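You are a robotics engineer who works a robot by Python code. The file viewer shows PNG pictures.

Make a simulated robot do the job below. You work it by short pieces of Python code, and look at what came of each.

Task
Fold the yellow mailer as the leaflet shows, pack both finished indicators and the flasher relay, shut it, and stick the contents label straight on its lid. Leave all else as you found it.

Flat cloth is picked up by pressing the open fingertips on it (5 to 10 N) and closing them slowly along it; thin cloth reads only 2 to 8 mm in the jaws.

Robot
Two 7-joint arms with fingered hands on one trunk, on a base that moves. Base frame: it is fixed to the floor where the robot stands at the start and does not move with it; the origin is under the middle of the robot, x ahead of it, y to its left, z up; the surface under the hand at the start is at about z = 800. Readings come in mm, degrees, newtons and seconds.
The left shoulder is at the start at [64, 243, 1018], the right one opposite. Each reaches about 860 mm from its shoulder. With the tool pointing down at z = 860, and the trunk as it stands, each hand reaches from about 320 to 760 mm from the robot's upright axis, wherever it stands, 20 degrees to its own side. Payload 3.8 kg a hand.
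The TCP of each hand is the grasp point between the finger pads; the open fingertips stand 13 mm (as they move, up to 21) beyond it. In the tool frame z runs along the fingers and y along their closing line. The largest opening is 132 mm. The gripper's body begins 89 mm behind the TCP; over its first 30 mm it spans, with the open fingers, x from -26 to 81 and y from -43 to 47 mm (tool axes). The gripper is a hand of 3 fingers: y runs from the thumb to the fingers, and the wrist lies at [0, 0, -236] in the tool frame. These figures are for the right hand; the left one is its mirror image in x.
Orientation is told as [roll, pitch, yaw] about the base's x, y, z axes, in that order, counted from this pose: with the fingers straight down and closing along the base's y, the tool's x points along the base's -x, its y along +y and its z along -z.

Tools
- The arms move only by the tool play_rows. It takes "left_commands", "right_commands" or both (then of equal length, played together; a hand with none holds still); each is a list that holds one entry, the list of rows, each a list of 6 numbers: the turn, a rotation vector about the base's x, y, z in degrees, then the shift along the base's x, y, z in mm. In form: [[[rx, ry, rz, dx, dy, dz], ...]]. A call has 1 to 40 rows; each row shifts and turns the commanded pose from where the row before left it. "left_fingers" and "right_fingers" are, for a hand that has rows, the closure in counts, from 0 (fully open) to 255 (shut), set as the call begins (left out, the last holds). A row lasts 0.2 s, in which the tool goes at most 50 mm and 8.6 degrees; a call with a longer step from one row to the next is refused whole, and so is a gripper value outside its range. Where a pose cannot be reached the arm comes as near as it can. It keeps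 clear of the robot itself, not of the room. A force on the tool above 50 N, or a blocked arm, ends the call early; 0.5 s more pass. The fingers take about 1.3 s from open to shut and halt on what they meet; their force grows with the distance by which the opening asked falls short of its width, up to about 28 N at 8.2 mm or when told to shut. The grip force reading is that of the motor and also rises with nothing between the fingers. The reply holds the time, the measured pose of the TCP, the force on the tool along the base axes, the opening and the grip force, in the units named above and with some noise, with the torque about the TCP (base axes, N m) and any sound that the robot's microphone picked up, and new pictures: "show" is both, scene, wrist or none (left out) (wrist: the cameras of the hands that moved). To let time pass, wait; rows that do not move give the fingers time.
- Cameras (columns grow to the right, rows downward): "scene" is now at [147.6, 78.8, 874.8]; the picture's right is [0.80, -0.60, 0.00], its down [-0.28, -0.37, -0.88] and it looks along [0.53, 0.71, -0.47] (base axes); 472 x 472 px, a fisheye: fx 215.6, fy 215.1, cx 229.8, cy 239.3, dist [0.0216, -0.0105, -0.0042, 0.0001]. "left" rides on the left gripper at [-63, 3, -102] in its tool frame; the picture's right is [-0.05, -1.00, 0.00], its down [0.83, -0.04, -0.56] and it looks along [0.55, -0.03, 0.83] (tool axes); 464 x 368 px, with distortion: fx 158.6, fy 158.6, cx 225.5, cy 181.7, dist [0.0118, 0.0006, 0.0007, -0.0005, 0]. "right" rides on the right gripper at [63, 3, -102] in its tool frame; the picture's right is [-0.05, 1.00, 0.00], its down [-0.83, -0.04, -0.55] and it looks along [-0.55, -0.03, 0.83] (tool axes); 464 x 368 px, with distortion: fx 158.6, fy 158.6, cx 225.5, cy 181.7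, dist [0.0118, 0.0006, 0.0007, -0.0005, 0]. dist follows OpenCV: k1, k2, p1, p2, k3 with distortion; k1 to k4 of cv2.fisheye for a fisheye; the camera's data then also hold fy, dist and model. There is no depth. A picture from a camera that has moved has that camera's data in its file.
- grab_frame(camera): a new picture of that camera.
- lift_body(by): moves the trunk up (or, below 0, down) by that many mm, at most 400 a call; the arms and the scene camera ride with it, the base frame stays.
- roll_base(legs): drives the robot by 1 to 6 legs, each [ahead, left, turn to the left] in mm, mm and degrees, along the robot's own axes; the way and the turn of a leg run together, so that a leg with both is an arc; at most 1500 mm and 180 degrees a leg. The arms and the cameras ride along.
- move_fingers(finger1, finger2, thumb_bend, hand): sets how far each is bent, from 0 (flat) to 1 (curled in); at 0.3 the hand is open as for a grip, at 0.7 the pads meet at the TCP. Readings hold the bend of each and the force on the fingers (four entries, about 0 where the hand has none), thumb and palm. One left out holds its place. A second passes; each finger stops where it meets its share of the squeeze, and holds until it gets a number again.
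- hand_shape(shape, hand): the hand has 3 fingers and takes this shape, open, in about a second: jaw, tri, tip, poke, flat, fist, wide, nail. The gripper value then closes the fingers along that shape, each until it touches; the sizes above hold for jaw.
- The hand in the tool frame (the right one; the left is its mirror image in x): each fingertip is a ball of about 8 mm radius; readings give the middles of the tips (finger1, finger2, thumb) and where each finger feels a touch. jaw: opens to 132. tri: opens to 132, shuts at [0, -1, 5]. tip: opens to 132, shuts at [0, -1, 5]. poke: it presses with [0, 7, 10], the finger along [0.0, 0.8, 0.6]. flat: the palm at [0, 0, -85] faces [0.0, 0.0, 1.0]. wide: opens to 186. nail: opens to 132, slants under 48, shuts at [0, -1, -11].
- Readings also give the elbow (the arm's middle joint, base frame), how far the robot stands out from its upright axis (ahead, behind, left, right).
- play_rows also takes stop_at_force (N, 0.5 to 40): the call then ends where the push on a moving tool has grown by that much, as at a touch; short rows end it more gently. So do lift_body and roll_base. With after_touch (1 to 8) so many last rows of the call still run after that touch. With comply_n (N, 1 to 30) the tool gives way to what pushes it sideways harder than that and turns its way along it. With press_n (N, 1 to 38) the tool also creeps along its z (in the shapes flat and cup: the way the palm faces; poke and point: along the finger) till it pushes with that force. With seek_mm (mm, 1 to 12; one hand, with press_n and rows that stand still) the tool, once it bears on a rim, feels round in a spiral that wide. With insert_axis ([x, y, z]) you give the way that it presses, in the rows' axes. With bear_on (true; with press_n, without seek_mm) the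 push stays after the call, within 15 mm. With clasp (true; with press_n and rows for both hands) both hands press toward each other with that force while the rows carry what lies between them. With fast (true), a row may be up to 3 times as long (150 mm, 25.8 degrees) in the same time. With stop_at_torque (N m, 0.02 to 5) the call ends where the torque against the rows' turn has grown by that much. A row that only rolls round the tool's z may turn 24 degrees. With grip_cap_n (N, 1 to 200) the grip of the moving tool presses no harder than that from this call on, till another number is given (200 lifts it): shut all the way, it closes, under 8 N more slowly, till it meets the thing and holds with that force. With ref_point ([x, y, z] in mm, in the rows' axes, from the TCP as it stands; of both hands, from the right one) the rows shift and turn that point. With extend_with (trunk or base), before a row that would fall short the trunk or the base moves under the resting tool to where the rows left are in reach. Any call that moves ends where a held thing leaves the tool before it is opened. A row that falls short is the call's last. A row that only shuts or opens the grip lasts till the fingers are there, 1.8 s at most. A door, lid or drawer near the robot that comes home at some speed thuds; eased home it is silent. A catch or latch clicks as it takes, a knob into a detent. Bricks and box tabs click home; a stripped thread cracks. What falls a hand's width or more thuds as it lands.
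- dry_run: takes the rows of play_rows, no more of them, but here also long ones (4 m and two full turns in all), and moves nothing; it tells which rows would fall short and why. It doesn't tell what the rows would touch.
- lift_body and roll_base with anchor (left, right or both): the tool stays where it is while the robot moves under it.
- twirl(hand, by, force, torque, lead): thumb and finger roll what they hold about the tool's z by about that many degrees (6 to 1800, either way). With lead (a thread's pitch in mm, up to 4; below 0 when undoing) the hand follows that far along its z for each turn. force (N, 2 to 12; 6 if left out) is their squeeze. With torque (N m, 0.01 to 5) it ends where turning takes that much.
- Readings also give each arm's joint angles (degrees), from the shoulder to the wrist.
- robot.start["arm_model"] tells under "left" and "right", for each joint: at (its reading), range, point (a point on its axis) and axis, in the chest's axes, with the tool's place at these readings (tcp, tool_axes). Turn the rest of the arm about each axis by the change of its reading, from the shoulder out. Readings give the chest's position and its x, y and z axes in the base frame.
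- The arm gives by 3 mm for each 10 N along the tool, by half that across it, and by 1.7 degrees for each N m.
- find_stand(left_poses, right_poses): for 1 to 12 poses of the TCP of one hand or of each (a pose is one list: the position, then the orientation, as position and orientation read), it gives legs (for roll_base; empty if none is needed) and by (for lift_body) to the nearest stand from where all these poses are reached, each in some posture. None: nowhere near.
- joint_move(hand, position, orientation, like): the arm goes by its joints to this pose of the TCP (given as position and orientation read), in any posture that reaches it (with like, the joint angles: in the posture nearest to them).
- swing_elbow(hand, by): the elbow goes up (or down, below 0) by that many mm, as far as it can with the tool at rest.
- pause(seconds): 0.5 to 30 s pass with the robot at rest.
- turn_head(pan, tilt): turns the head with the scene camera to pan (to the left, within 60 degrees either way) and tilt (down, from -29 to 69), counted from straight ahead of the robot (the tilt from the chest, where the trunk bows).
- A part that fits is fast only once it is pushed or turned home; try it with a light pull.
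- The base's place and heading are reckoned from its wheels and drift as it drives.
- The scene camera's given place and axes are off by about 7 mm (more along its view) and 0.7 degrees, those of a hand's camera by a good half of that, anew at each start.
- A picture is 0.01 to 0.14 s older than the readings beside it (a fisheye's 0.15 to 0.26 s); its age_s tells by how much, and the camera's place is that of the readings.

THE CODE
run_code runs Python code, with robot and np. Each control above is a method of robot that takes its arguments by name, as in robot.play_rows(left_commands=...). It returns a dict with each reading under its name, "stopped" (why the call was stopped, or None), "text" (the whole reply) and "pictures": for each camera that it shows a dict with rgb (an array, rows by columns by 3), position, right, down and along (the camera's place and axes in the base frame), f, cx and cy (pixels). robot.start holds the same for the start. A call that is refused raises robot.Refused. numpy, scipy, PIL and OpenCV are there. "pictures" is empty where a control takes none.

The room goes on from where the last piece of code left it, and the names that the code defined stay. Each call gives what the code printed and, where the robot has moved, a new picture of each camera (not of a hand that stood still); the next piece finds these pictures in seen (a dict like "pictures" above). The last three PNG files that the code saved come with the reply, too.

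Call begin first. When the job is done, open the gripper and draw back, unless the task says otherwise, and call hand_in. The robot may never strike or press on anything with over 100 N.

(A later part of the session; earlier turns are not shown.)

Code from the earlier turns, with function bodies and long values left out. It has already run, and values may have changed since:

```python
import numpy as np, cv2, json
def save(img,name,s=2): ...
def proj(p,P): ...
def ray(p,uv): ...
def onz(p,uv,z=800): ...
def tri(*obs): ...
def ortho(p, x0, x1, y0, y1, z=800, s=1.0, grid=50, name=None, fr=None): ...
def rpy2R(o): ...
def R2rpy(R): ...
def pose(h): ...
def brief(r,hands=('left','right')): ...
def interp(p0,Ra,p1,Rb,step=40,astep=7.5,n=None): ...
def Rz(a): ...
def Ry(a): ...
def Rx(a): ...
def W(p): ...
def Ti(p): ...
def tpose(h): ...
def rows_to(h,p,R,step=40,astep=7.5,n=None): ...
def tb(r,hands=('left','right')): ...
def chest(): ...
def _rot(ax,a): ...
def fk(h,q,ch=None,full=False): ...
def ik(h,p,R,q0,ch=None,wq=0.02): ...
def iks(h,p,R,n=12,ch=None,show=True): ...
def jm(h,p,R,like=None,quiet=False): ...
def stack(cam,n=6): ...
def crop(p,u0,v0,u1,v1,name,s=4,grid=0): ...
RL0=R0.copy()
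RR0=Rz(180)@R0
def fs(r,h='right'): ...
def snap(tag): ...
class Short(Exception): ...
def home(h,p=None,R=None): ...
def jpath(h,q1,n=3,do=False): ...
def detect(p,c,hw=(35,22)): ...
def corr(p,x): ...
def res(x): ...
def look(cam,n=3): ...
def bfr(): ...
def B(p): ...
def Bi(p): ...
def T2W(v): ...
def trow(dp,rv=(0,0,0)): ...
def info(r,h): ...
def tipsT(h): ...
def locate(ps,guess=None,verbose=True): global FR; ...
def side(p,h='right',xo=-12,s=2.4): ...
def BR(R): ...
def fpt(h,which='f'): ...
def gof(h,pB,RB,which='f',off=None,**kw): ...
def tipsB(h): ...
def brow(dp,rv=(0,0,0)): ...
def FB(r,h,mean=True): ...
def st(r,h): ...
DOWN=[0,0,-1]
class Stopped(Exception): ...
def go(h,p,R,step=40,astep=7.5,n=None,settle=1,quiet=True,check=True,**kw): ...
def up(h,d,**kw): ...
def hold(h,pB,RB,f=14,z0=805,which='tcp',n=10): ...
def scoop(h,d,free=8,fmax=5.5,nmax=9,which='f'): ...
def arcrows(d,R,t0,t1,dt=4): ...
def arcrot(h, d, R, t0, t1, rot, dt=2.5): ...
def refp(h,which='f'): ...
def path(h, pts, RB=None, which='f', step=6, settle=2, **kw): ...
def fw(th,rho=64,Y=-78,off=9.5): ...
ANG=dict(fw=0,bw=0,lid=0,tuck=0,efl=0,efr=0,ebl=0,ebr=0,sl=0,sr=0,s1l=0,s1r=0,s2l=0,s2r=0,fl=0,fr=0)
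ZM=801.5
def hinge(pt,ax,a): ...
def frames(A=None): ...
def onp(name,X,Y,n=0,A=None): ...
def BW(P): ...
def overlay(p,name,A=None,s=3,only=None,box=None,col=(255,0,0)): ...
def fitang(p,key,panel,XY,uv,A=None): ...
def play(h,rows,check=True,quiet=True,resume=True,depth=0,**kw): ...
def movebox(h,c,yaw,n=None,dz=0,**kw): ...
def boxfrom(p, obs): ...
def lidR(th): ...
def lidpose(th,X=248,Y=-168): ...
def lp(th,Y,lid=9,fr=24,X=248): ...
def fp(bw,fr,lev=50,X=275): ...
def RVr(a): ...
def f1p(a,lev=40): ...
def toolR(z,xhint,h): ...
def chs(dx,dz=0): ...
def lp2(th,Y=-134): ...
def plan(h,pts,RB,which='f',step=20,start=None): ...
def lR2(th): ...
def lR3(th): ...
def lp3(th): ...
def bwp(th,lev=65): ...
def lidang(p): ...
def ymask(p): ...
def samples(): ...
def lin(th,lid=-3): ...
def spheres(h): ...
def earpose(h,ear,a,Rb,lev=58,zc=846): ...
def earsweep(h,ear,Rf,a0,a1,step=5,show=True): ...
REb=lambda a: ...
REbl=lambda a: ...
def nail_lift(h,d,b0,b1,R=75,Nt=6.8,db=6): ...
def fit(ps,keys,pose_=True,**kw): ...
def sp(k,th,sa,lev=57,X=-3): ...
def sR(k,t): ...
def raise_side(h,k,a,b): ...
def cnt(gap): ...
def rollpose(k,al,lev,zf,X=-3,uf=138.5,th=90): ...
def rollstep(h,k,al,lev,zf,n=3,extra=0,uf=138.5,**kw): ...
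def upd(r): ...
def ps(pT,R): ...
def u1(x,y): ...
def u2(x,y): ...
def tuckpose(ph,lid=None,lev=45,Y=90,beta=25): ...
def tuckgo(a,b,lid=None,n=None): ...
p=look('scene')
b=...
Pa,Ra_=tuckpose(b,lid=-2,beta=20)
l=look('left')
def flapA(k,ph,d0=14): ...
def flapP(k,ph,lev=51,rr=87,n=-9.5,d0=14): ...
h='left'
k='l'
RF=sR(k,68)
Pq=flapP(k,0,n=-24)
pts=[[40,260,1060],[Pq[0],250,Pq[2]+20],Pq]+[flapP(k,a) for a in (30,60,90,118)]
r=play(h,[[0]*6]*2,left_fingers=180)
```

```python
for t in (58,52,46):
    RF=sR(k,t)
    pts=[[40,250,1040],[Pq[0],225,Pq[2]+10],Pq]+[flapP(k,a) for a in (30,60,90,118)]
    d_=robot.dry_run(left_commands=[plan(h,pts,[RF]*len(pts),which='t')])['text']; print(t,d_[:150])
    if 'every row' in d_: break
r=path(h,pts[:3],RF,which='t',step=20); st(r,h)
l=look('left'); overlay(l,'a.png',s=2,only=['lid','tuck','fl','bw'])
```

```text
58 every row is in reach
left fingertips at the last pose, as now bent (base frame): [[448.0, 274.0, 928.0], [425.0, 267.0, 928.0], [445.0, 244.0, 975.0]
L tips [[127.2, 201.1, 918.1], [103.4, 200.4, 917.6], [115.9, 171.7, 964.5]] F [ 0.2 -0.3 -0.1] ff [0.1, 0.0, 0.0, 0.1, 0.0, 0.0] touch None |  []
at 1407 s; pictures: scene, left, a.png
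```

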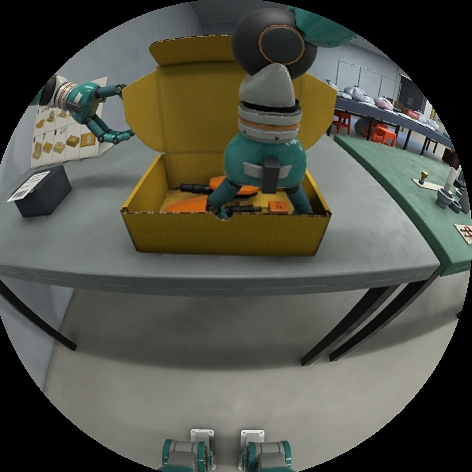

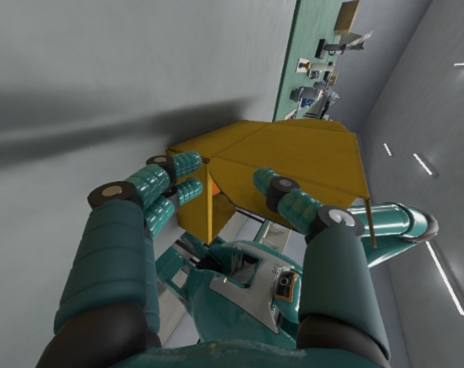

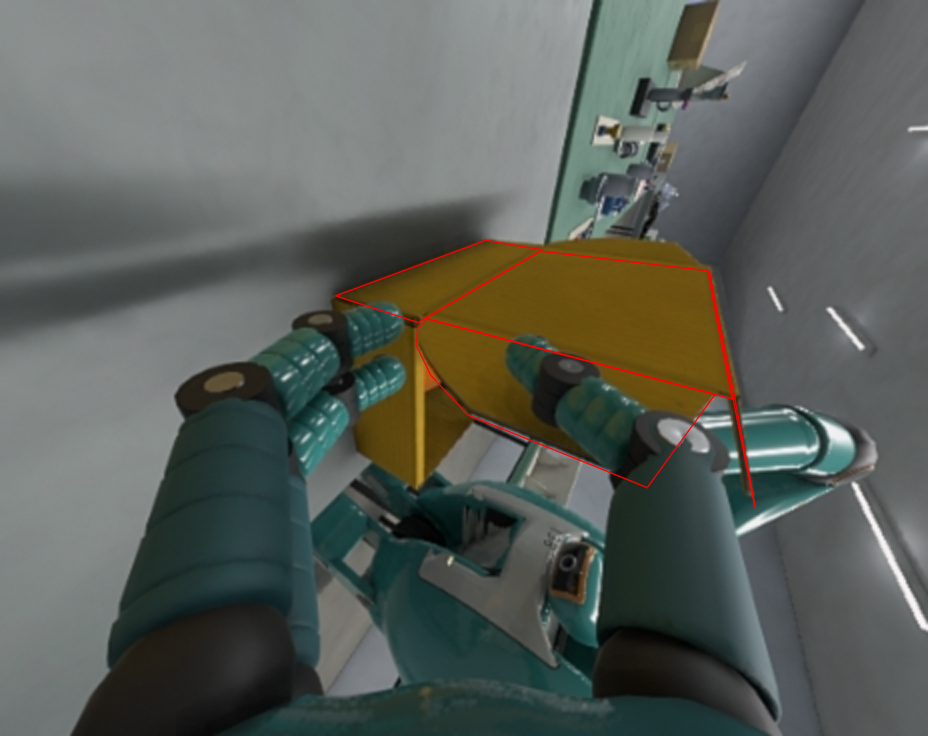

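```python
def flapgo(h,k,a,b,**kw):
    ts=np.linspace(a,b,max(2,int(abs(b-a)/6))+1)
    r=path(h,[flapP(k,t,**kw) for t in ts],RF,which='t',step=7,settle=3); print(b,end=' '); st(r,h); return r
r=flapgo(h,k,0,25); r=flapgo(h,k,25,55)
l=look('left'); overlay(l,'a.png',A=flapA(k,55),s=2,only=['lid','tuck','fl','bw'])
p=look('scene'); overlay(p,'b.png',A=flapA(k,55),s=3,box=(60,0,400,280))
```

```text
25 L tips [[78.9, 194.8, 918.9], [55.1, 194.1, 918.2], [67.2, 165.5, 965.4]] F [1.7 1.1 0. ] ff [0.0, 0.0, 0.0, 0.0, 1.9, 0.0] touch [None, None, [6.9, -27.5, 5.7]] |  []
55 L tips [[56.6, 186.1, 918.2], [32.8, 185.3, 917.4], [45.0, 156.8, 964.6]] F [2.9 2.8 0.9] ff [0.0, 0.0, 0.0, 0.1, 3.7, 0.1] touch [None, None, [4.8, -30.9, 14.0]] |  []
at 1413 s; pictures: scene, left, a.png, b.png
```

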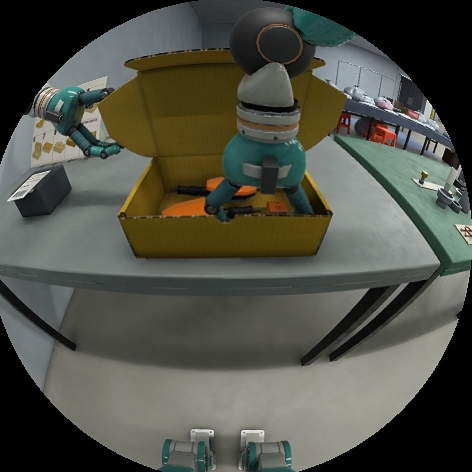

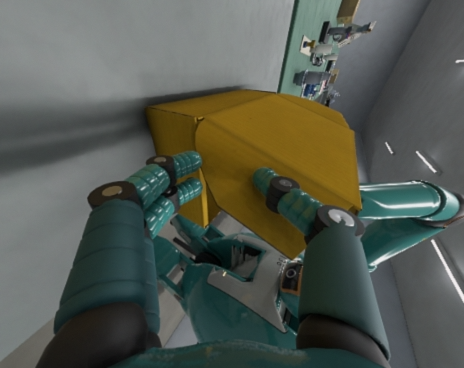

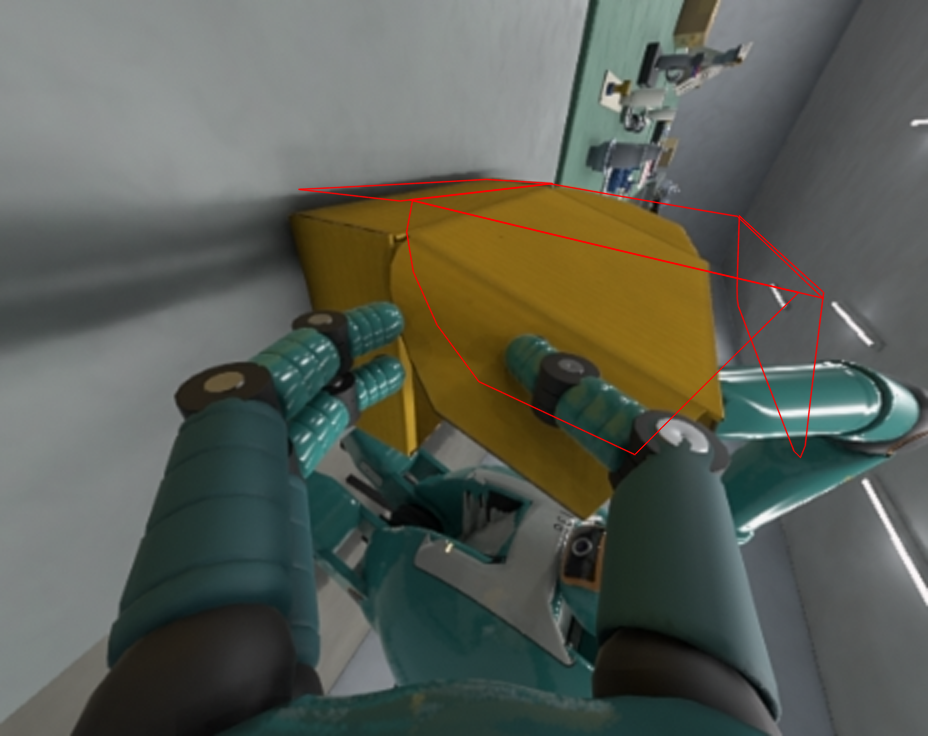

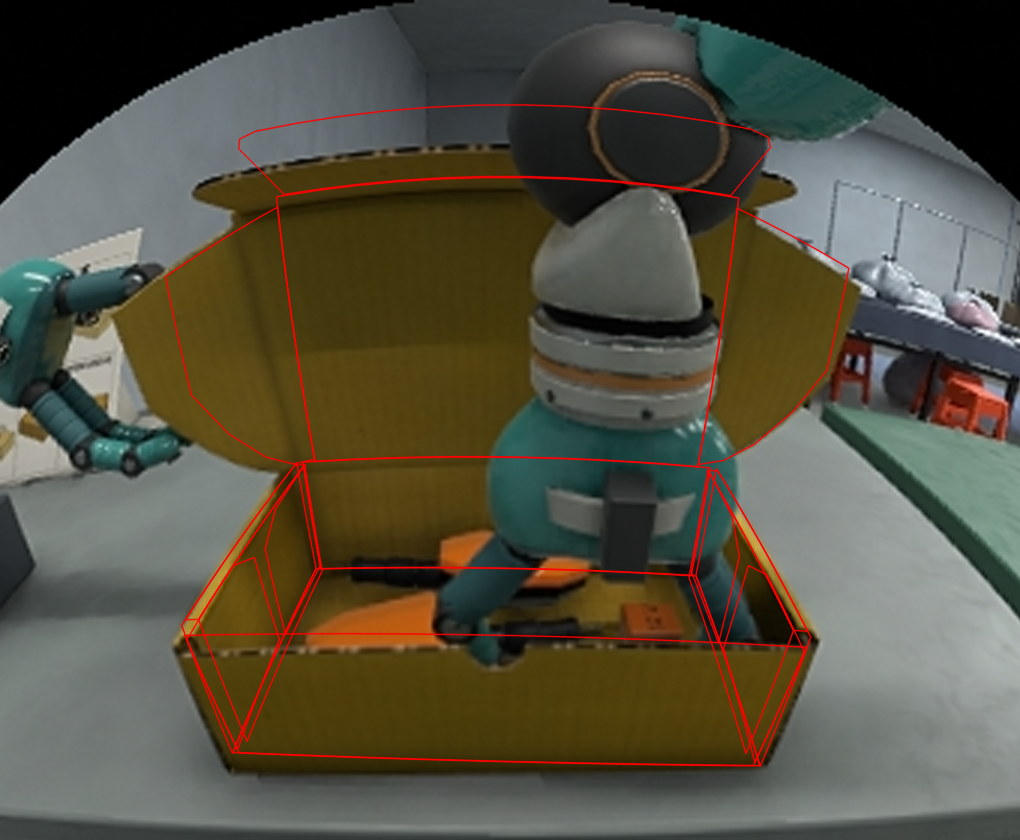

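```python
st(r,'right')
ANG.update(lid=17,fl=38)
q=look('right')
fit([p,l],['lid','fl','tuck'],pose_=True)
overlay(l,'a.png',s=2,only=['lid','tuck','fl','bw','sl']); overlay(p,'b.png',s=3,box=(60,0,400,280))
def inpanel(name,P): return (np.linalg.inv(frames()[name])@np.r_[P,1])[:3]-[0,0,ZM]
print(inpanel('fl',tipsB(h)[2]))
```

```text
R tips [[-41.0, -92.9, 815.4], [-65.1, -95.4, 812.8], [-52.0, 2.2, 813.1]] F [-1.9 -0.6 15.2] ff [0.0, 11.5, 0.0, 0.0, 3.9, 0.0] touch [None, [-15.3, 50.9, 14.3], [-5.0, -54.8, 13.4]] |  []
fit [437.9 -15.3   1.1] {'lid': 18.5, 'fl': 19.1, 'tuck': 65.3} n 490 med 0.29
[252.22178664 151.4983897   -9.4788259 ]
at 1413 s; pictures: a.png, b.png
```

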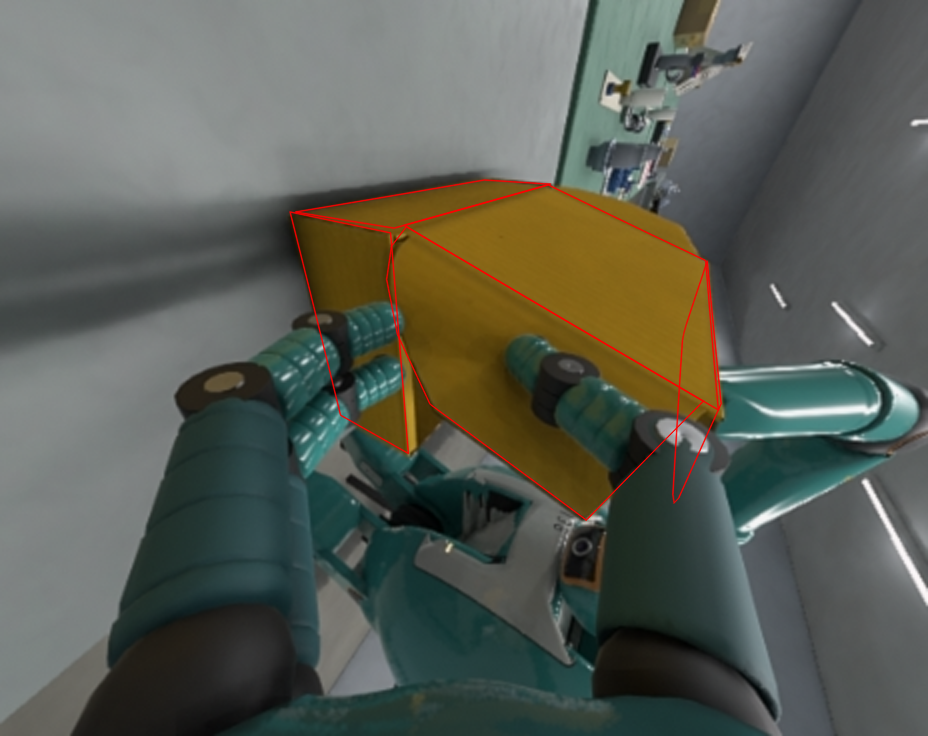

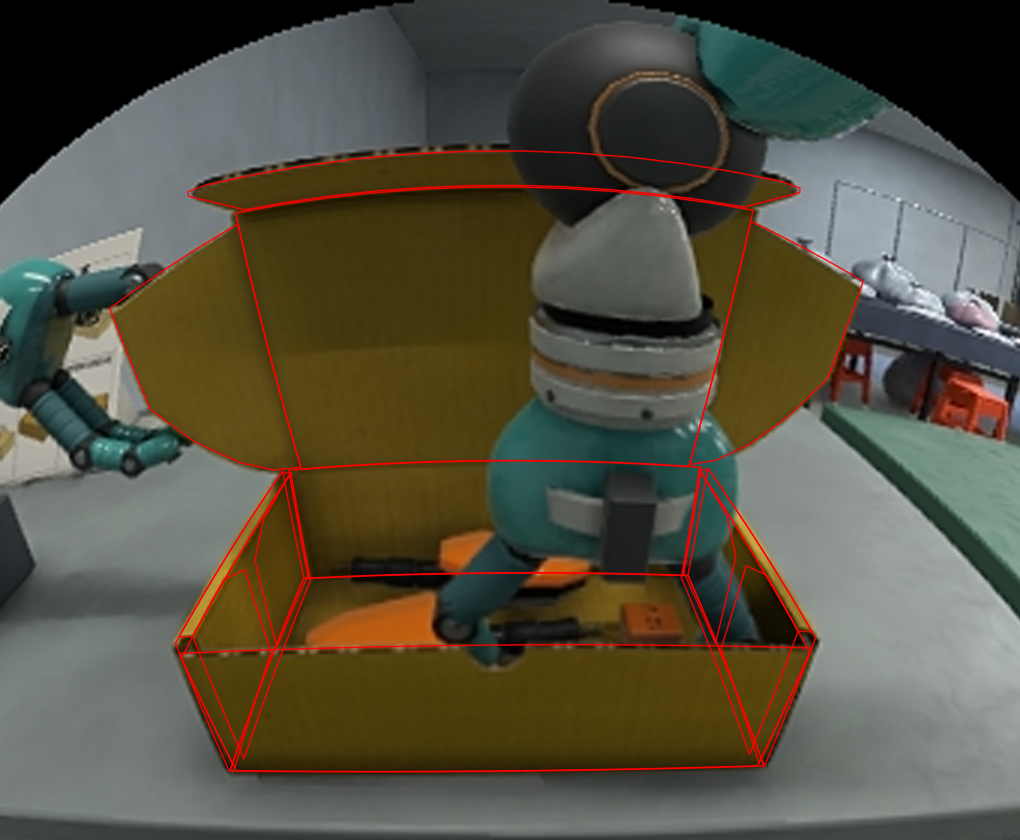

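```python
r=play('right',[[0]*6]*5,press_n=25,bear_on=True,insert_axis=DOWN); st(r,'right')
def flapA(k,ph,d0=30):
    c_=np.cos(np.radians(ph))
    return {'f'+k:ph,'lid':min(18.5,-2.5+(d0 if ph<90 else 15)*c_)}
def flapP(k,ph,lev=57,rr=87,n=-9.5,d0=30):
    s=1 if k=='l' else -1
    return onp('f'+k,162.5+rr,s*(117+lev),n,flapA(k,ph,d0))
r=path(h,[flapP(k,19,lev=45,n=-11),flapP(k,19,lev=58,n=-11)],RF,which='t',step=6); st(r,h)
r=flapgo(h,k,19,35,lev=58); r=flapgo(h,k,35,52,lev=58)
l=look('left'); p=look('scene'); ANG.update(flapA(k,52)); fit([p,l],['lid','fl'],pose_=True)
overlay(l,'a.png',s=2,only=['lid','tuck','fl','bw','sl']); overlay(p,'b.png',s=3,box=(60,0,400,280)); print(inpanel('fl',tipsB(h)[2]))
```

```text
R tips [[-39.3, -93.1, 815.2], [-63.3, -93.4, 812.5], [-46.3, 3.2, 812.8]] F [-2.3 -1.9 24.4] ff [0.1, 17.7, 0.0, 0.0, 8.9, 0.1] touch [None, [-15.6, 49.8, 13.6], [-5.7, -53.9, 12.3]] |  []
L tips [[63.2, 203.2, 912.5], [39.4, 202.7, 912.1], [52.3, 175.0, 960.0]] F [ 1.9 -0.2  0.7] ff [0.1, 0.0, 0.0, 0.0, 1.8, 0.0] touch [None, None, [6.2, -30.6, 13.2]] |  []
  >> heard: click, click
SOUND: heard: click, click
35 L tips [[47.6, 199.1, 908.5], [23.8, 198.4, 907.7], [36.4, 168.9, 954.6]] F [2.6 1.5 1.8] ff [0.0, 0.0, 0.0, 0.0, 3.7, 0.0] touch [None, None, [5.0, -30.8, 15.7]] |  ['heard: click, click']
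52 L tips [[38.3, 191.5, 906.8], [14.5, 190.7, 906.2], [26.3, 163.3, 952.8]] F [3.8 2.9 0.6] ff [0.0, 0.1, 0.0, 0.0, 4.0, 0.0] touch [None, None, [5.6, -29.5, 14.4]] |  []
fit [437.2 -15.    1.2] {'lid': 18.6, 'fl': 50.0} n 627 med 0.45
[250.00926928 173.47736349 -12.55005178]
at 1420 s; pictures: scene, left, a.png, b.png
```

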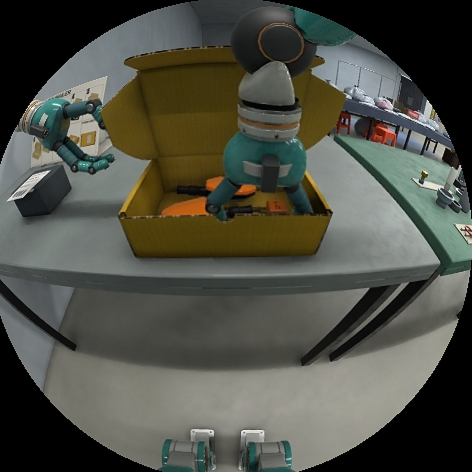

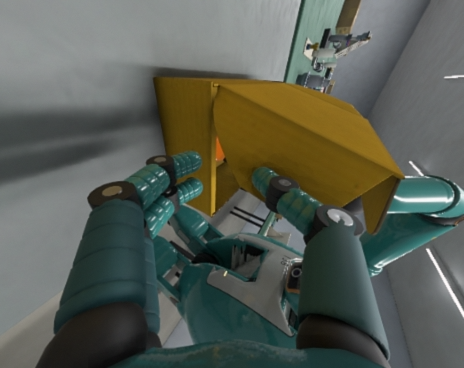

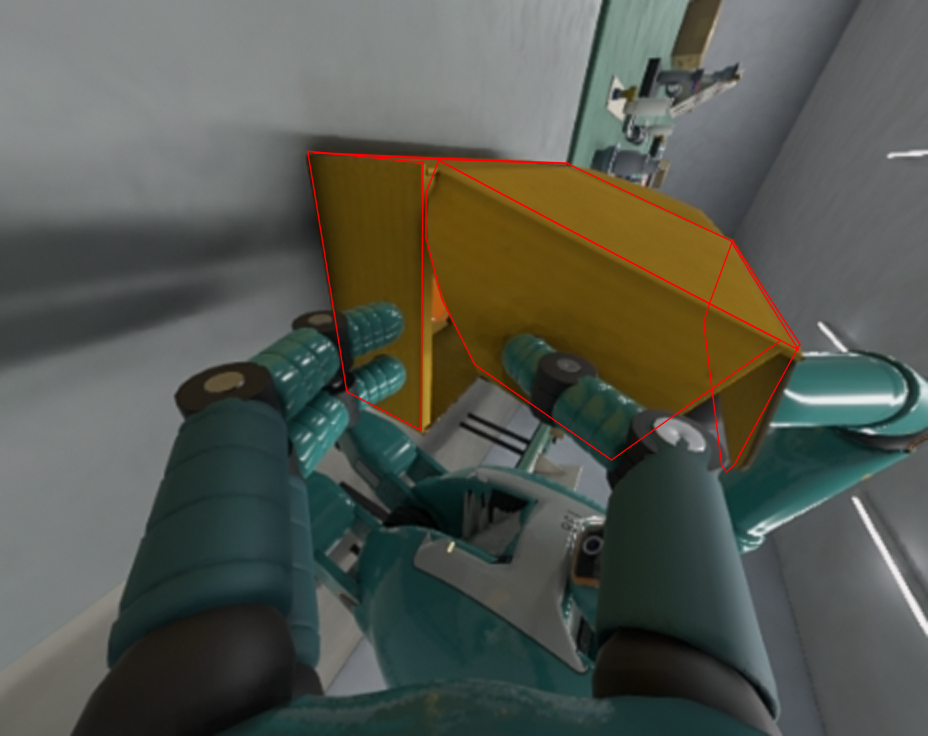

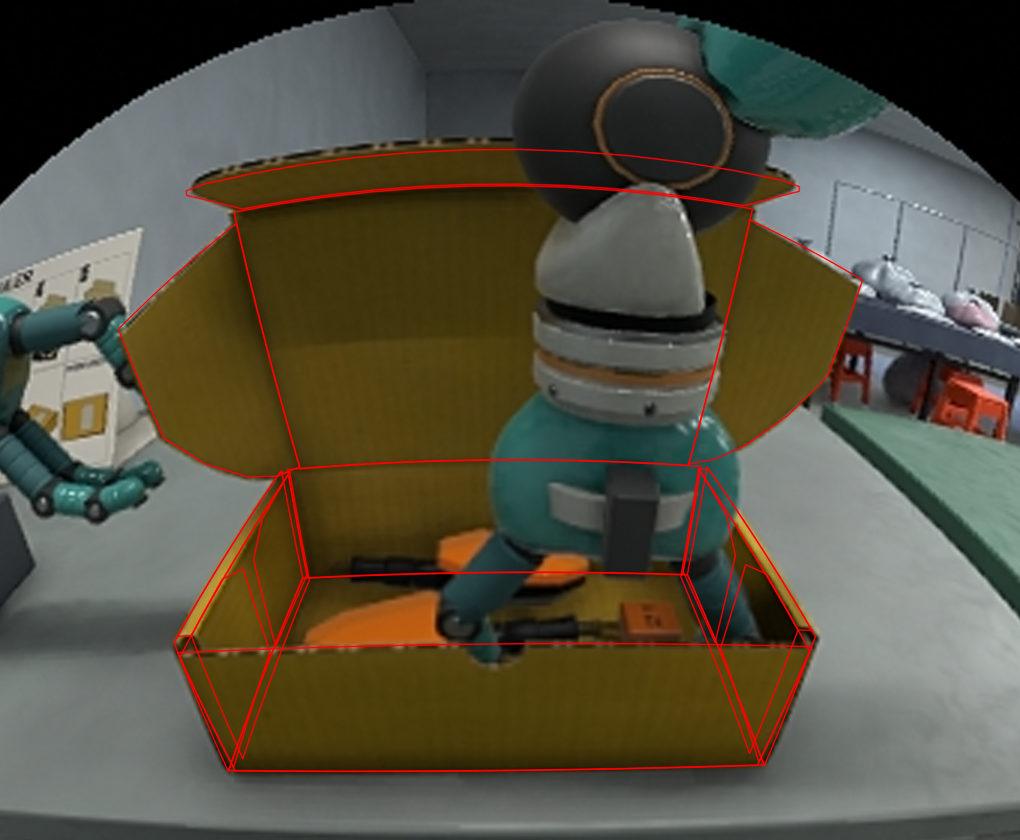

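```python
r=flapgo(h,k,52,66,lev=55,n=-11); r=flapgo(h,k,66,80,lev=53,n=-11); r=flapgo(h,k,80,95,lev=52,n=-11)
l=look('left'); p=look('scene'); ANG.update(flapA(k,95)); fit([p,l],['lid','fl'],pose_=True)
overlay(l,'a.png',s=2,only=['lid','tuck','fl','bw','sl']); overlay(p,'b.png',s=3,box=(60,0,400,280)); print(inpanel('fl',tipsB(h)[2]))
```

```text
66 L tips [[39.4, 175.4, 913.8], [15.6, 174.9, 913.2], [27.6, 146.0, 962.2]] F [ 0.8  2.1 -0.2] ff [0.0, 0.1, 0.0, 0.1, 2.1, 0.1] touch [None, None, [5.1, -32.8, 14.5]] |  []
80 L tips [[44.8, 168.0, 916.7], [21.0, 167.5, 916.0], [33.4, 139.0, 963.0]] F [ 0.1  2.3 -0.5] ff [0.1, 0.0, 0.0, 0.0, 2.2, 0.0] touch [None, None, [5.7, -30.8, 14.5]] |  []
95 L tips [[54.1, 152.2, 923.2], [30.3, 151.4, 922.5], [43.2, 123.2, 971.1]] F [-0.9  2.4 -1. ] ff [0.0, 0.0, 0.0, 0.0, 2.7, 0.0] touch [None, None, [-4.7, -32.4, 14.0]] |  []
fit [438.3 -14.8   1.2] {'lid': 2.1, 'fl': 100.3} n 540 med 0.38
[254.60861765 158.64356002 -13.76799292]
at 1426 s; pictures: scene, left, a.png, b.png
```

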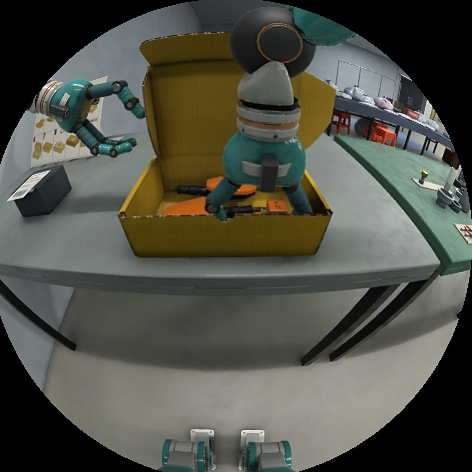

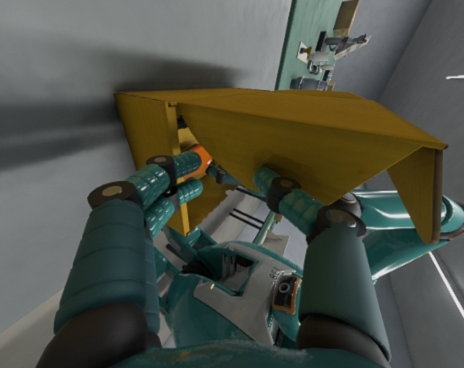

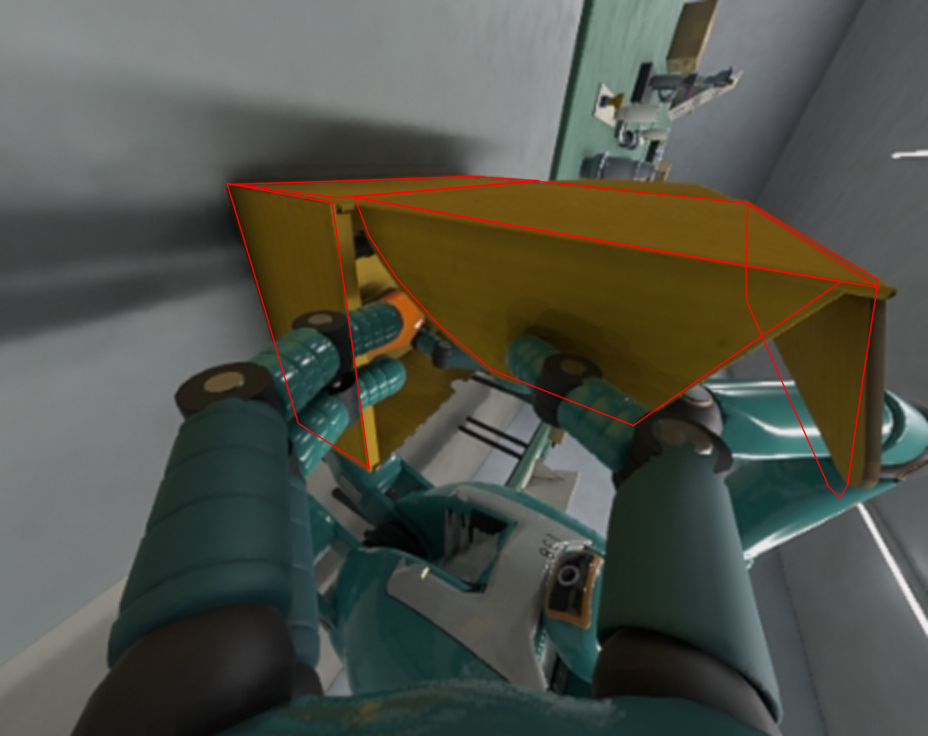

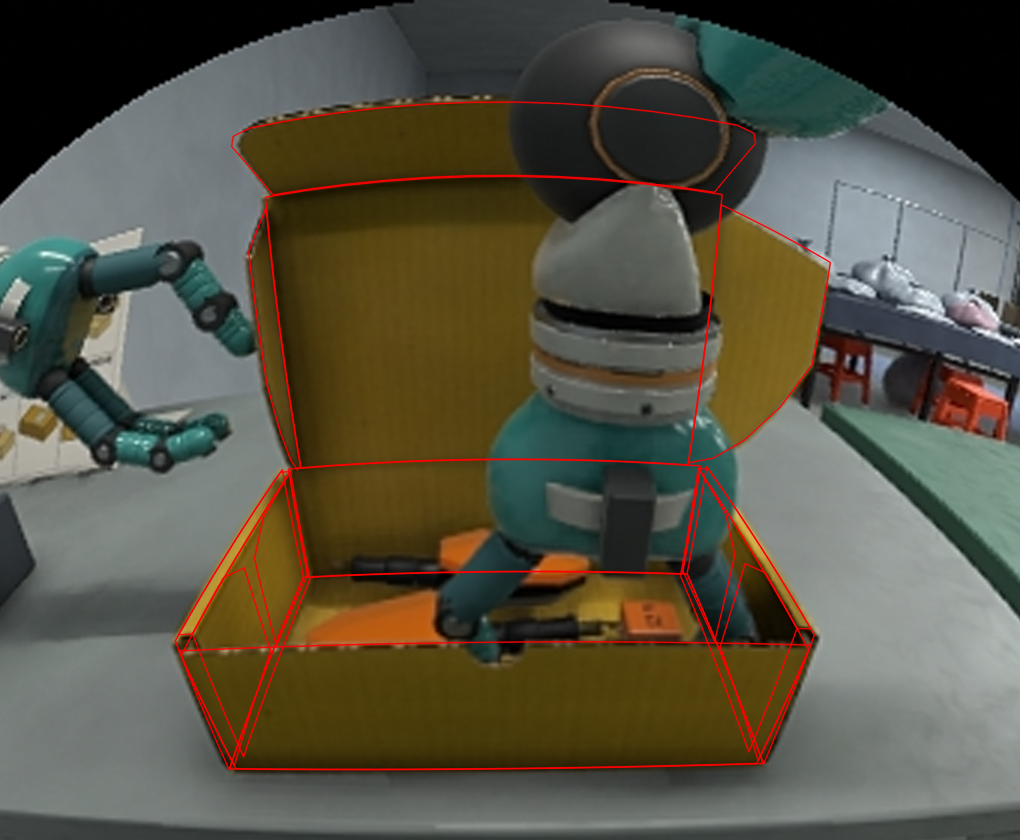

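```python
def fP(k,ph,lid,lev,rr=92,n=-12.5):
    s=1 if k=='l' else -1
    return onp('f'+k,162.5+rr,s*(117+lev),n,{'f'+k:ph,'lid':lid})
r=path(h,[fP(k,104,1.5,44),fP(k,110,0.5,45),fP(k,117,-0.5,46)],RF,which='t',step=4,settle=3); st(r,h)
l=look('left'); p=look('scene'); ANG.update(fl=117,lid=0); fit([p,l],['lid','fl'],pose_=False); print(inpanel('fl',tipsB(h)[2]))
overlay(p,'b.png',s=3,box=(60,0,400,280))
r=path(h,[fP(k,105,1,45),fP(k,92,1.5,45),fP(k,80,1.5,45),fP(k,80,1.5,45,n=-30)],RF,which='t',step=5,settle=2); st(r,h)
l=look('left'); p=look('scene'); ANG.update(fl=82,lid=0); fit([p,l],['lid','fl','tuck'],pose_=True)
overlay(p,'a.png',s=3,box=(60,0,400,280))
```

```text
L tips [[54.6, 135.8, 926.6], [30.8, 135.2, 925.9], [43.4, 107.0, 974.6]] F [-0.6  3.1 -0.3] ff [0.0, 0.0, 0.0, 0.0, 2.8, 0.1] touch [None, None, [-4.7, -32.4, 15.2]] |  []
fit [438.3 -14.8   1.2] {'lid': 3.2, 'fl': 124.2} n 546 med 0.38
[258.86973599 155.94523997 -14.36843243]
L tips [[57.7, 182.9, 923.6], [33.9, 182.4, 923.0], [46.8, 154.1, 971.7]] F [-0.2  0.2  0.4] ff [0.1, 0.0, 0.1, 0.0, 0.0, 0.1] touch None |  []
fit [438.4 -15.2   1.3] {'lid': 4.1, 'fl': 83.1, 'tuck': 62.6} n 530 med 0.43
at 1431 s; pictures: scene, left, b.png, a.png
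```

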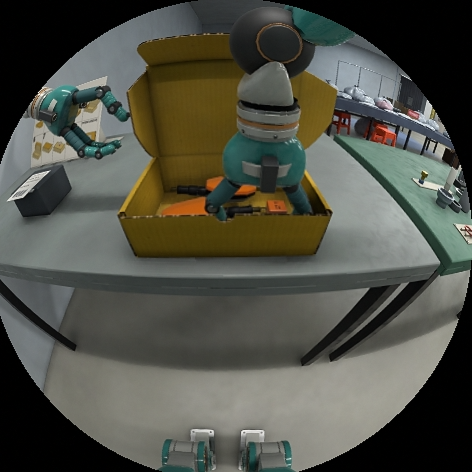

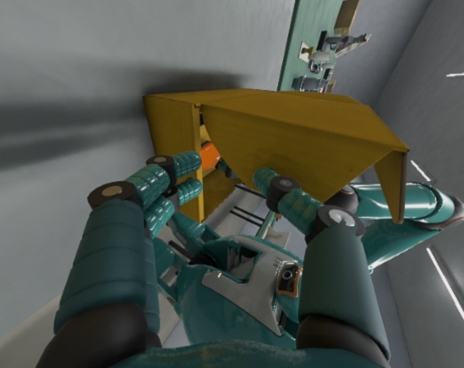

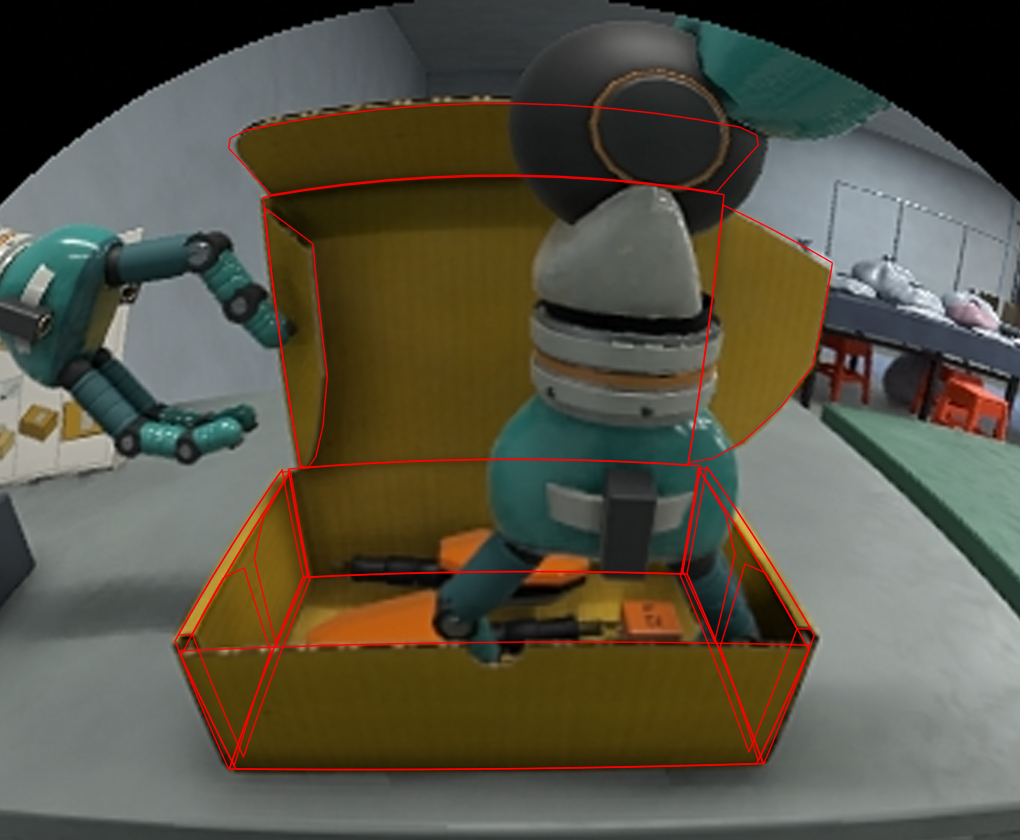

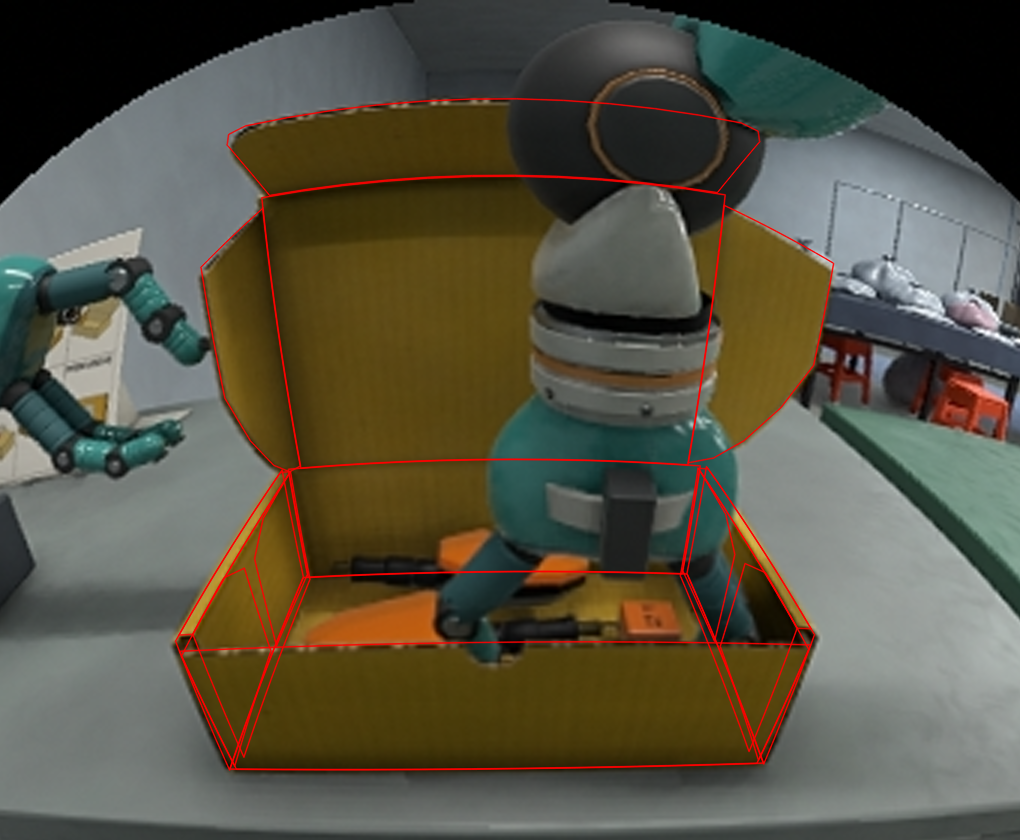

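```python
r=path(h,[[20,200,990],[-45,190,980]],sR('l',30),which='t',step=20)
r=play('right',[[0,0,0,0,0,4]]*4+[[0,0,0,0,0,20]]*6+[[0]*6]); 
r=path('right',[[-55,-190,985]],RR0,which='tcp',step=25)
r=play(h,[[0]*6]*2,left_fingers=140)
r=path(h,[[-50,123,940],[-50,123,898]],RL0,which='f',step=15); st(r,h)
l=look('left'); p=look('scene'); fit([p,l],['lid'],pose_=True); overlay(l,'a.png',s=2,only=['base','s2l','sl','s1l']); print(tipsB(h))
```

```text
L tips [[-37.8, 121.9, 901.2], [-62.9, 122.7, 900.5], [-49.6, 47.1, 900.2]] F [-0.  -0.2 -0.2] ff [0.1, 0.1, 0.1, 0.1, 0.1, 0.1] touch None |  []
fit [441.8 -32.5  -0.7] {'lid': 1.6} n 360 med 0.36
[[-45.5 137.9 901.2]
 [-70.6 137.8 900.5]
 [-54.7  62.7 900.2]]
at 1443 s; pictures: scene, right, left, a.png
```

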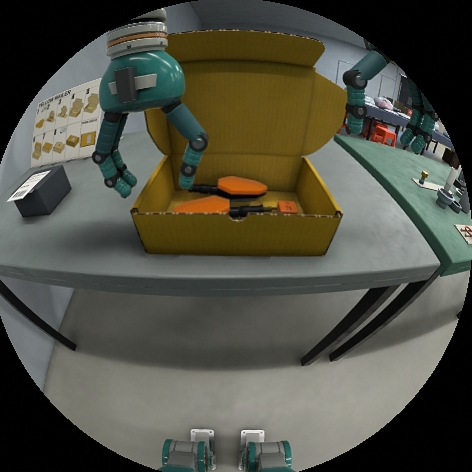

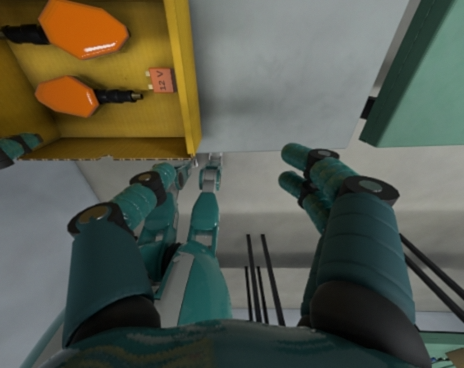

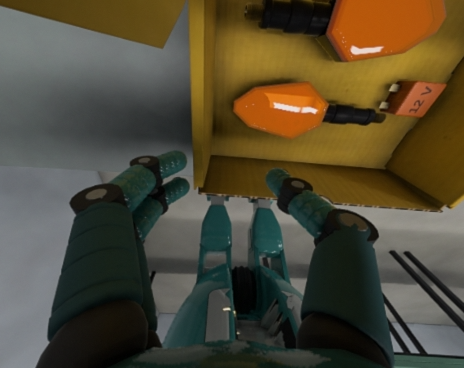

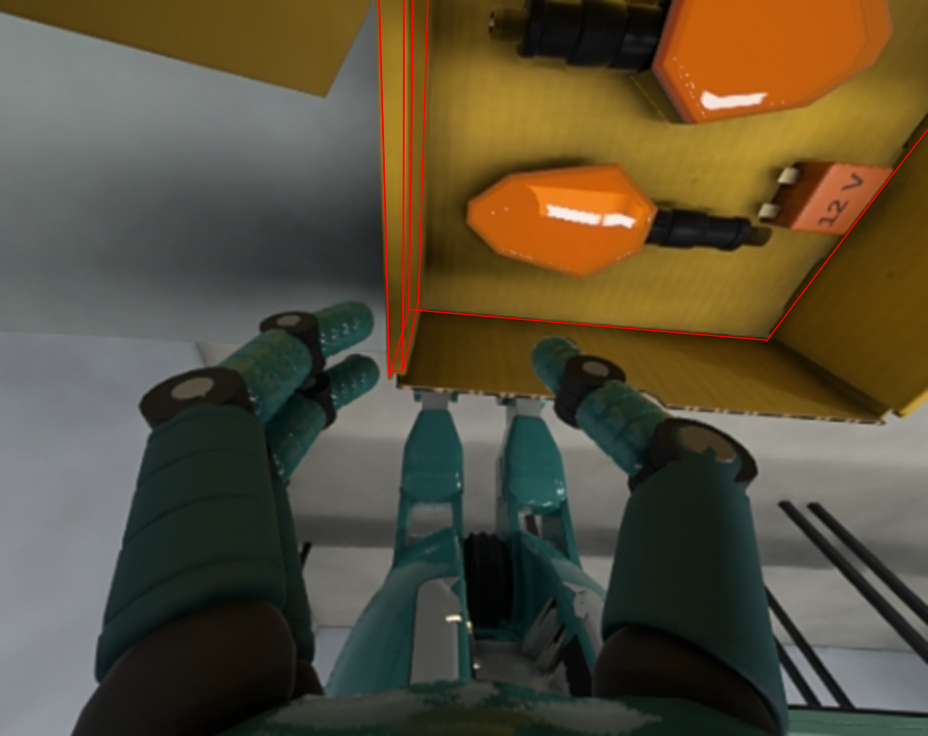

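```python
q=look('right'); fit([p,l,q],['lid','fl','tuck'],pose_=True); overlay(p,'a.png',s=3,box=(60,0,400,280))
r=path(h,[[-55,122.5,899]],RL0,which='f',step=6); st(r,h)
r=play(h,[[0,0,0,0,0,-1]]*12,stop_at_force=1.5); st(r,h)
for f in (2,4,7,10,14):
    r=play(h,[[0]*6]*5,press_n=f,insert_axis=DOWN); st(r,h); print(Bi(Ti(r['left_position'])).round(1))
```

```text
fit [441.8 -32.4  -0.6] {'lid': 4.3, 'fl': 84.7, 'tuck': 58.8} n 462 med 0.3
L tips [[-42.1, 123.7, 897.8], [-67.2, 124.6, 897.1], [-54.3, 48.9, 897.2]] F [-0.2 -0.1 -0.4] ff [0.0, 0.0, 0.0, 0.0, 0.0, 0.1] touch None |  []
L tips [[-42.3, 122.9, 892.4], [-67.4, 123.8, 891.7], [-54.4, 48.1, 891.8]] F [-0.9  0.5 -0.1] ff [0.1, 0.1, 0.1, 0.1, 0.1, 0.1] touch None | stopped in row 8 (left hand): the force  []
L tips [[-42.1, 122.6, 892.6], [-67.2, 123.5, 891.9], [-54.3, 47.8, 891.8]] F [-0.3  0.1  2.4] ff [1.2, 2.9, 0.1, 0.1, 0.0, 0.0] touch [[-10.6, 39.3, 15.6], [12.4, 38.3, 14.4], None] |  []
[-54.5  85.1 896.9]
L tips [[-42.2, 122.8, 892.0], [-67.3, 123.7, 891.3], [-54.4, 48.0, 891.2]] F [-0.1 -0.   3.7] ff [1.1, 1.2, 0.1, 0.1, 0.0, 0.0] touch [[-11.5, 38.3, 14.1], [11.9, 38.5, 13.9], None] |  []
[-54.5  85.3 896.3]
L tips [[-43.1, 122.6, 892.8], [-66.8, 123.7, 891.4], [-54.3, 48.4, 891.5]] F [-0.3 -0.2  6.9] ff [3.6, 3.8, 0.0, 0.0, 0.1, 0.0] touch [[-11.0, 37.6, 14.1], [12.2, 38.1, 14.1], None] |  []
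[-54.5  85.7 896.6]
L tips [[-42.4, 123.6, 891.9], [-66.6, 123.4, 891.3], [-54.2, 48.0, 891.1]] F [-0.7 -0.1  9.4] ff [5.5, 4.7, 0.0, 0.0, 0.1, 0.1] touch [[-11.0, 38.7, 14.4], [11.8, 38.0, 14.5], None] |  []
[-54.4  85.2 896.5]
L tips [[-41.6, 122.5, 890.7], [-65.8, 122.3, 890.1], [-53.4, 46.9, 889.5]] F [-0.6 -0.2 12.6] ff [3.7, 9.7, 0.1, 0.0, 0.1, 0.0] touch [[-11.1, 38.9, 13.8], [11.7, 39.6, 14.4], None] |  []
[-53.6  84.1 895.1]
at 1453 s; pictures: scene, left, a.png
```

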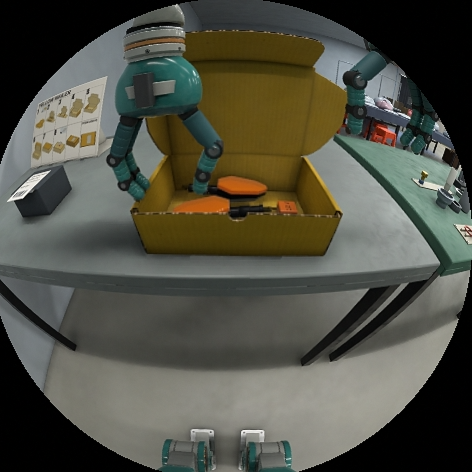

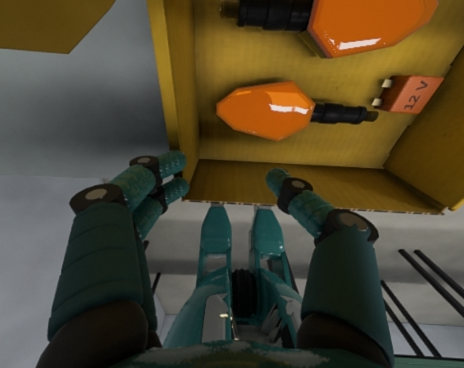

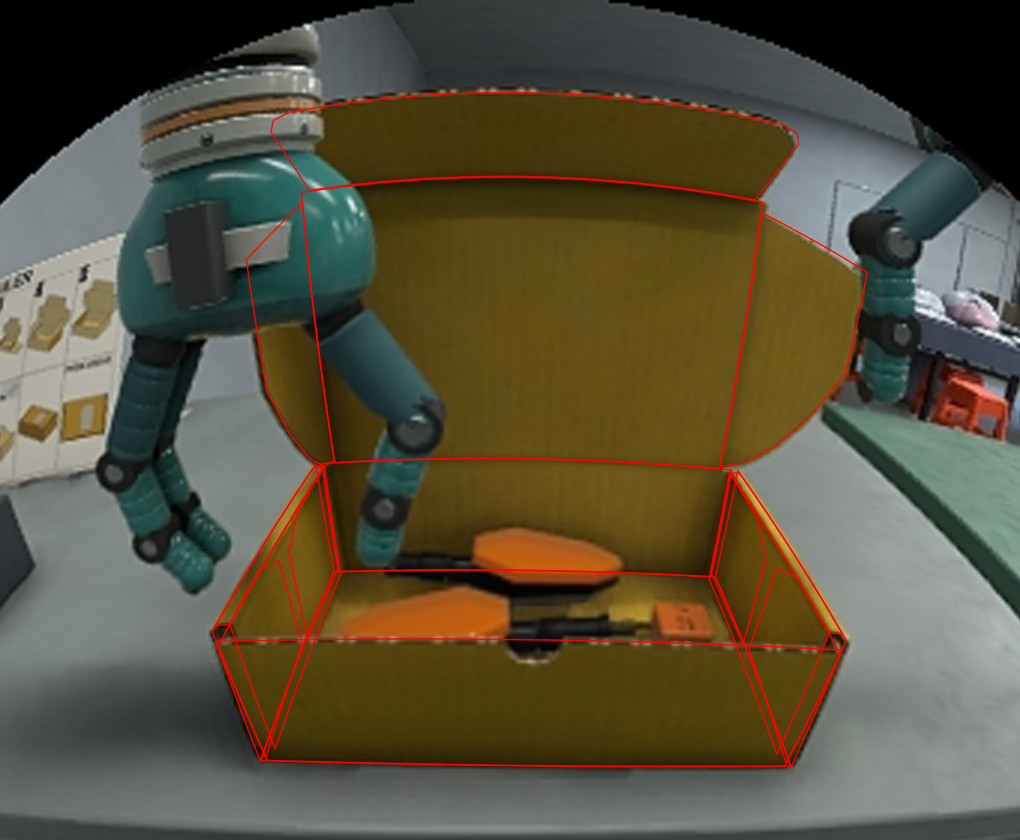

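```python
r=play(h,[[0]*6]*5,press_n=20,insert_axis=DOWN); st(r,h)
r=play(h,[[0,0,0,0,0,3]]*6+[[0]*6]); st(r,h)
r=path(h,[[-62,70,903]],RL0,which='tcp',step=10)
h='right'
r=play(h,[[0]*6]*2,right_fingers=140)
r=path(h,[[-50,-150,940],[-50,-123,915],[-50,-122.5,899]],sR('r',10),which='f',step=15); st(r,h)
q=look('right'); p=look('scene'); fit([p,q],[],pose_=True); overlay(q,'a.png',s=2,only=['base','s2r','sr','s1r']); print(tipsB(h))
```

```text
L tips [[-42.5, 123.8, 888.9], [-66.7, 123.5, 888.2], [-54.2, 48.2, 887.4]] F [-1.7 -0.5 18.7] ff [12.9, 7.0, 0.1, 0.1, 0.0, 0.0] touch [[-10.6, 37.5, 14.6], [13.0, 37.8, 14.9], None] |  []
L tips [[-40.6, 124.2, 898.5], [-64.8, 124.0, 897.9], [-52.6, 48.6, 898.9]] F [ 0.8  0.3 -0.1] ff [0.0, 0.1, 0.0, 0.0, 0.1, 0.0] touch None |  []
R tips [[-38.4, -124.4, 900.9], [-61.8, -123.2, 900.7], [-49.9, -49.0, 915.1]] F [ 0.1 -0.1 -0.1] ff [0.1, 0.0, 0.0, 0.0, 0.0, 0.0] touch None |  []
fit [441.9 -32.9  -0.8] {} n 283 med 0.32
[[ -37.9 -124.   900.9]
 [ -61.3 -122.9  900.7]
 [ -49.8  -48.7  915.1]]
at 1462 s; pictures: scene, right, left, a.png
```

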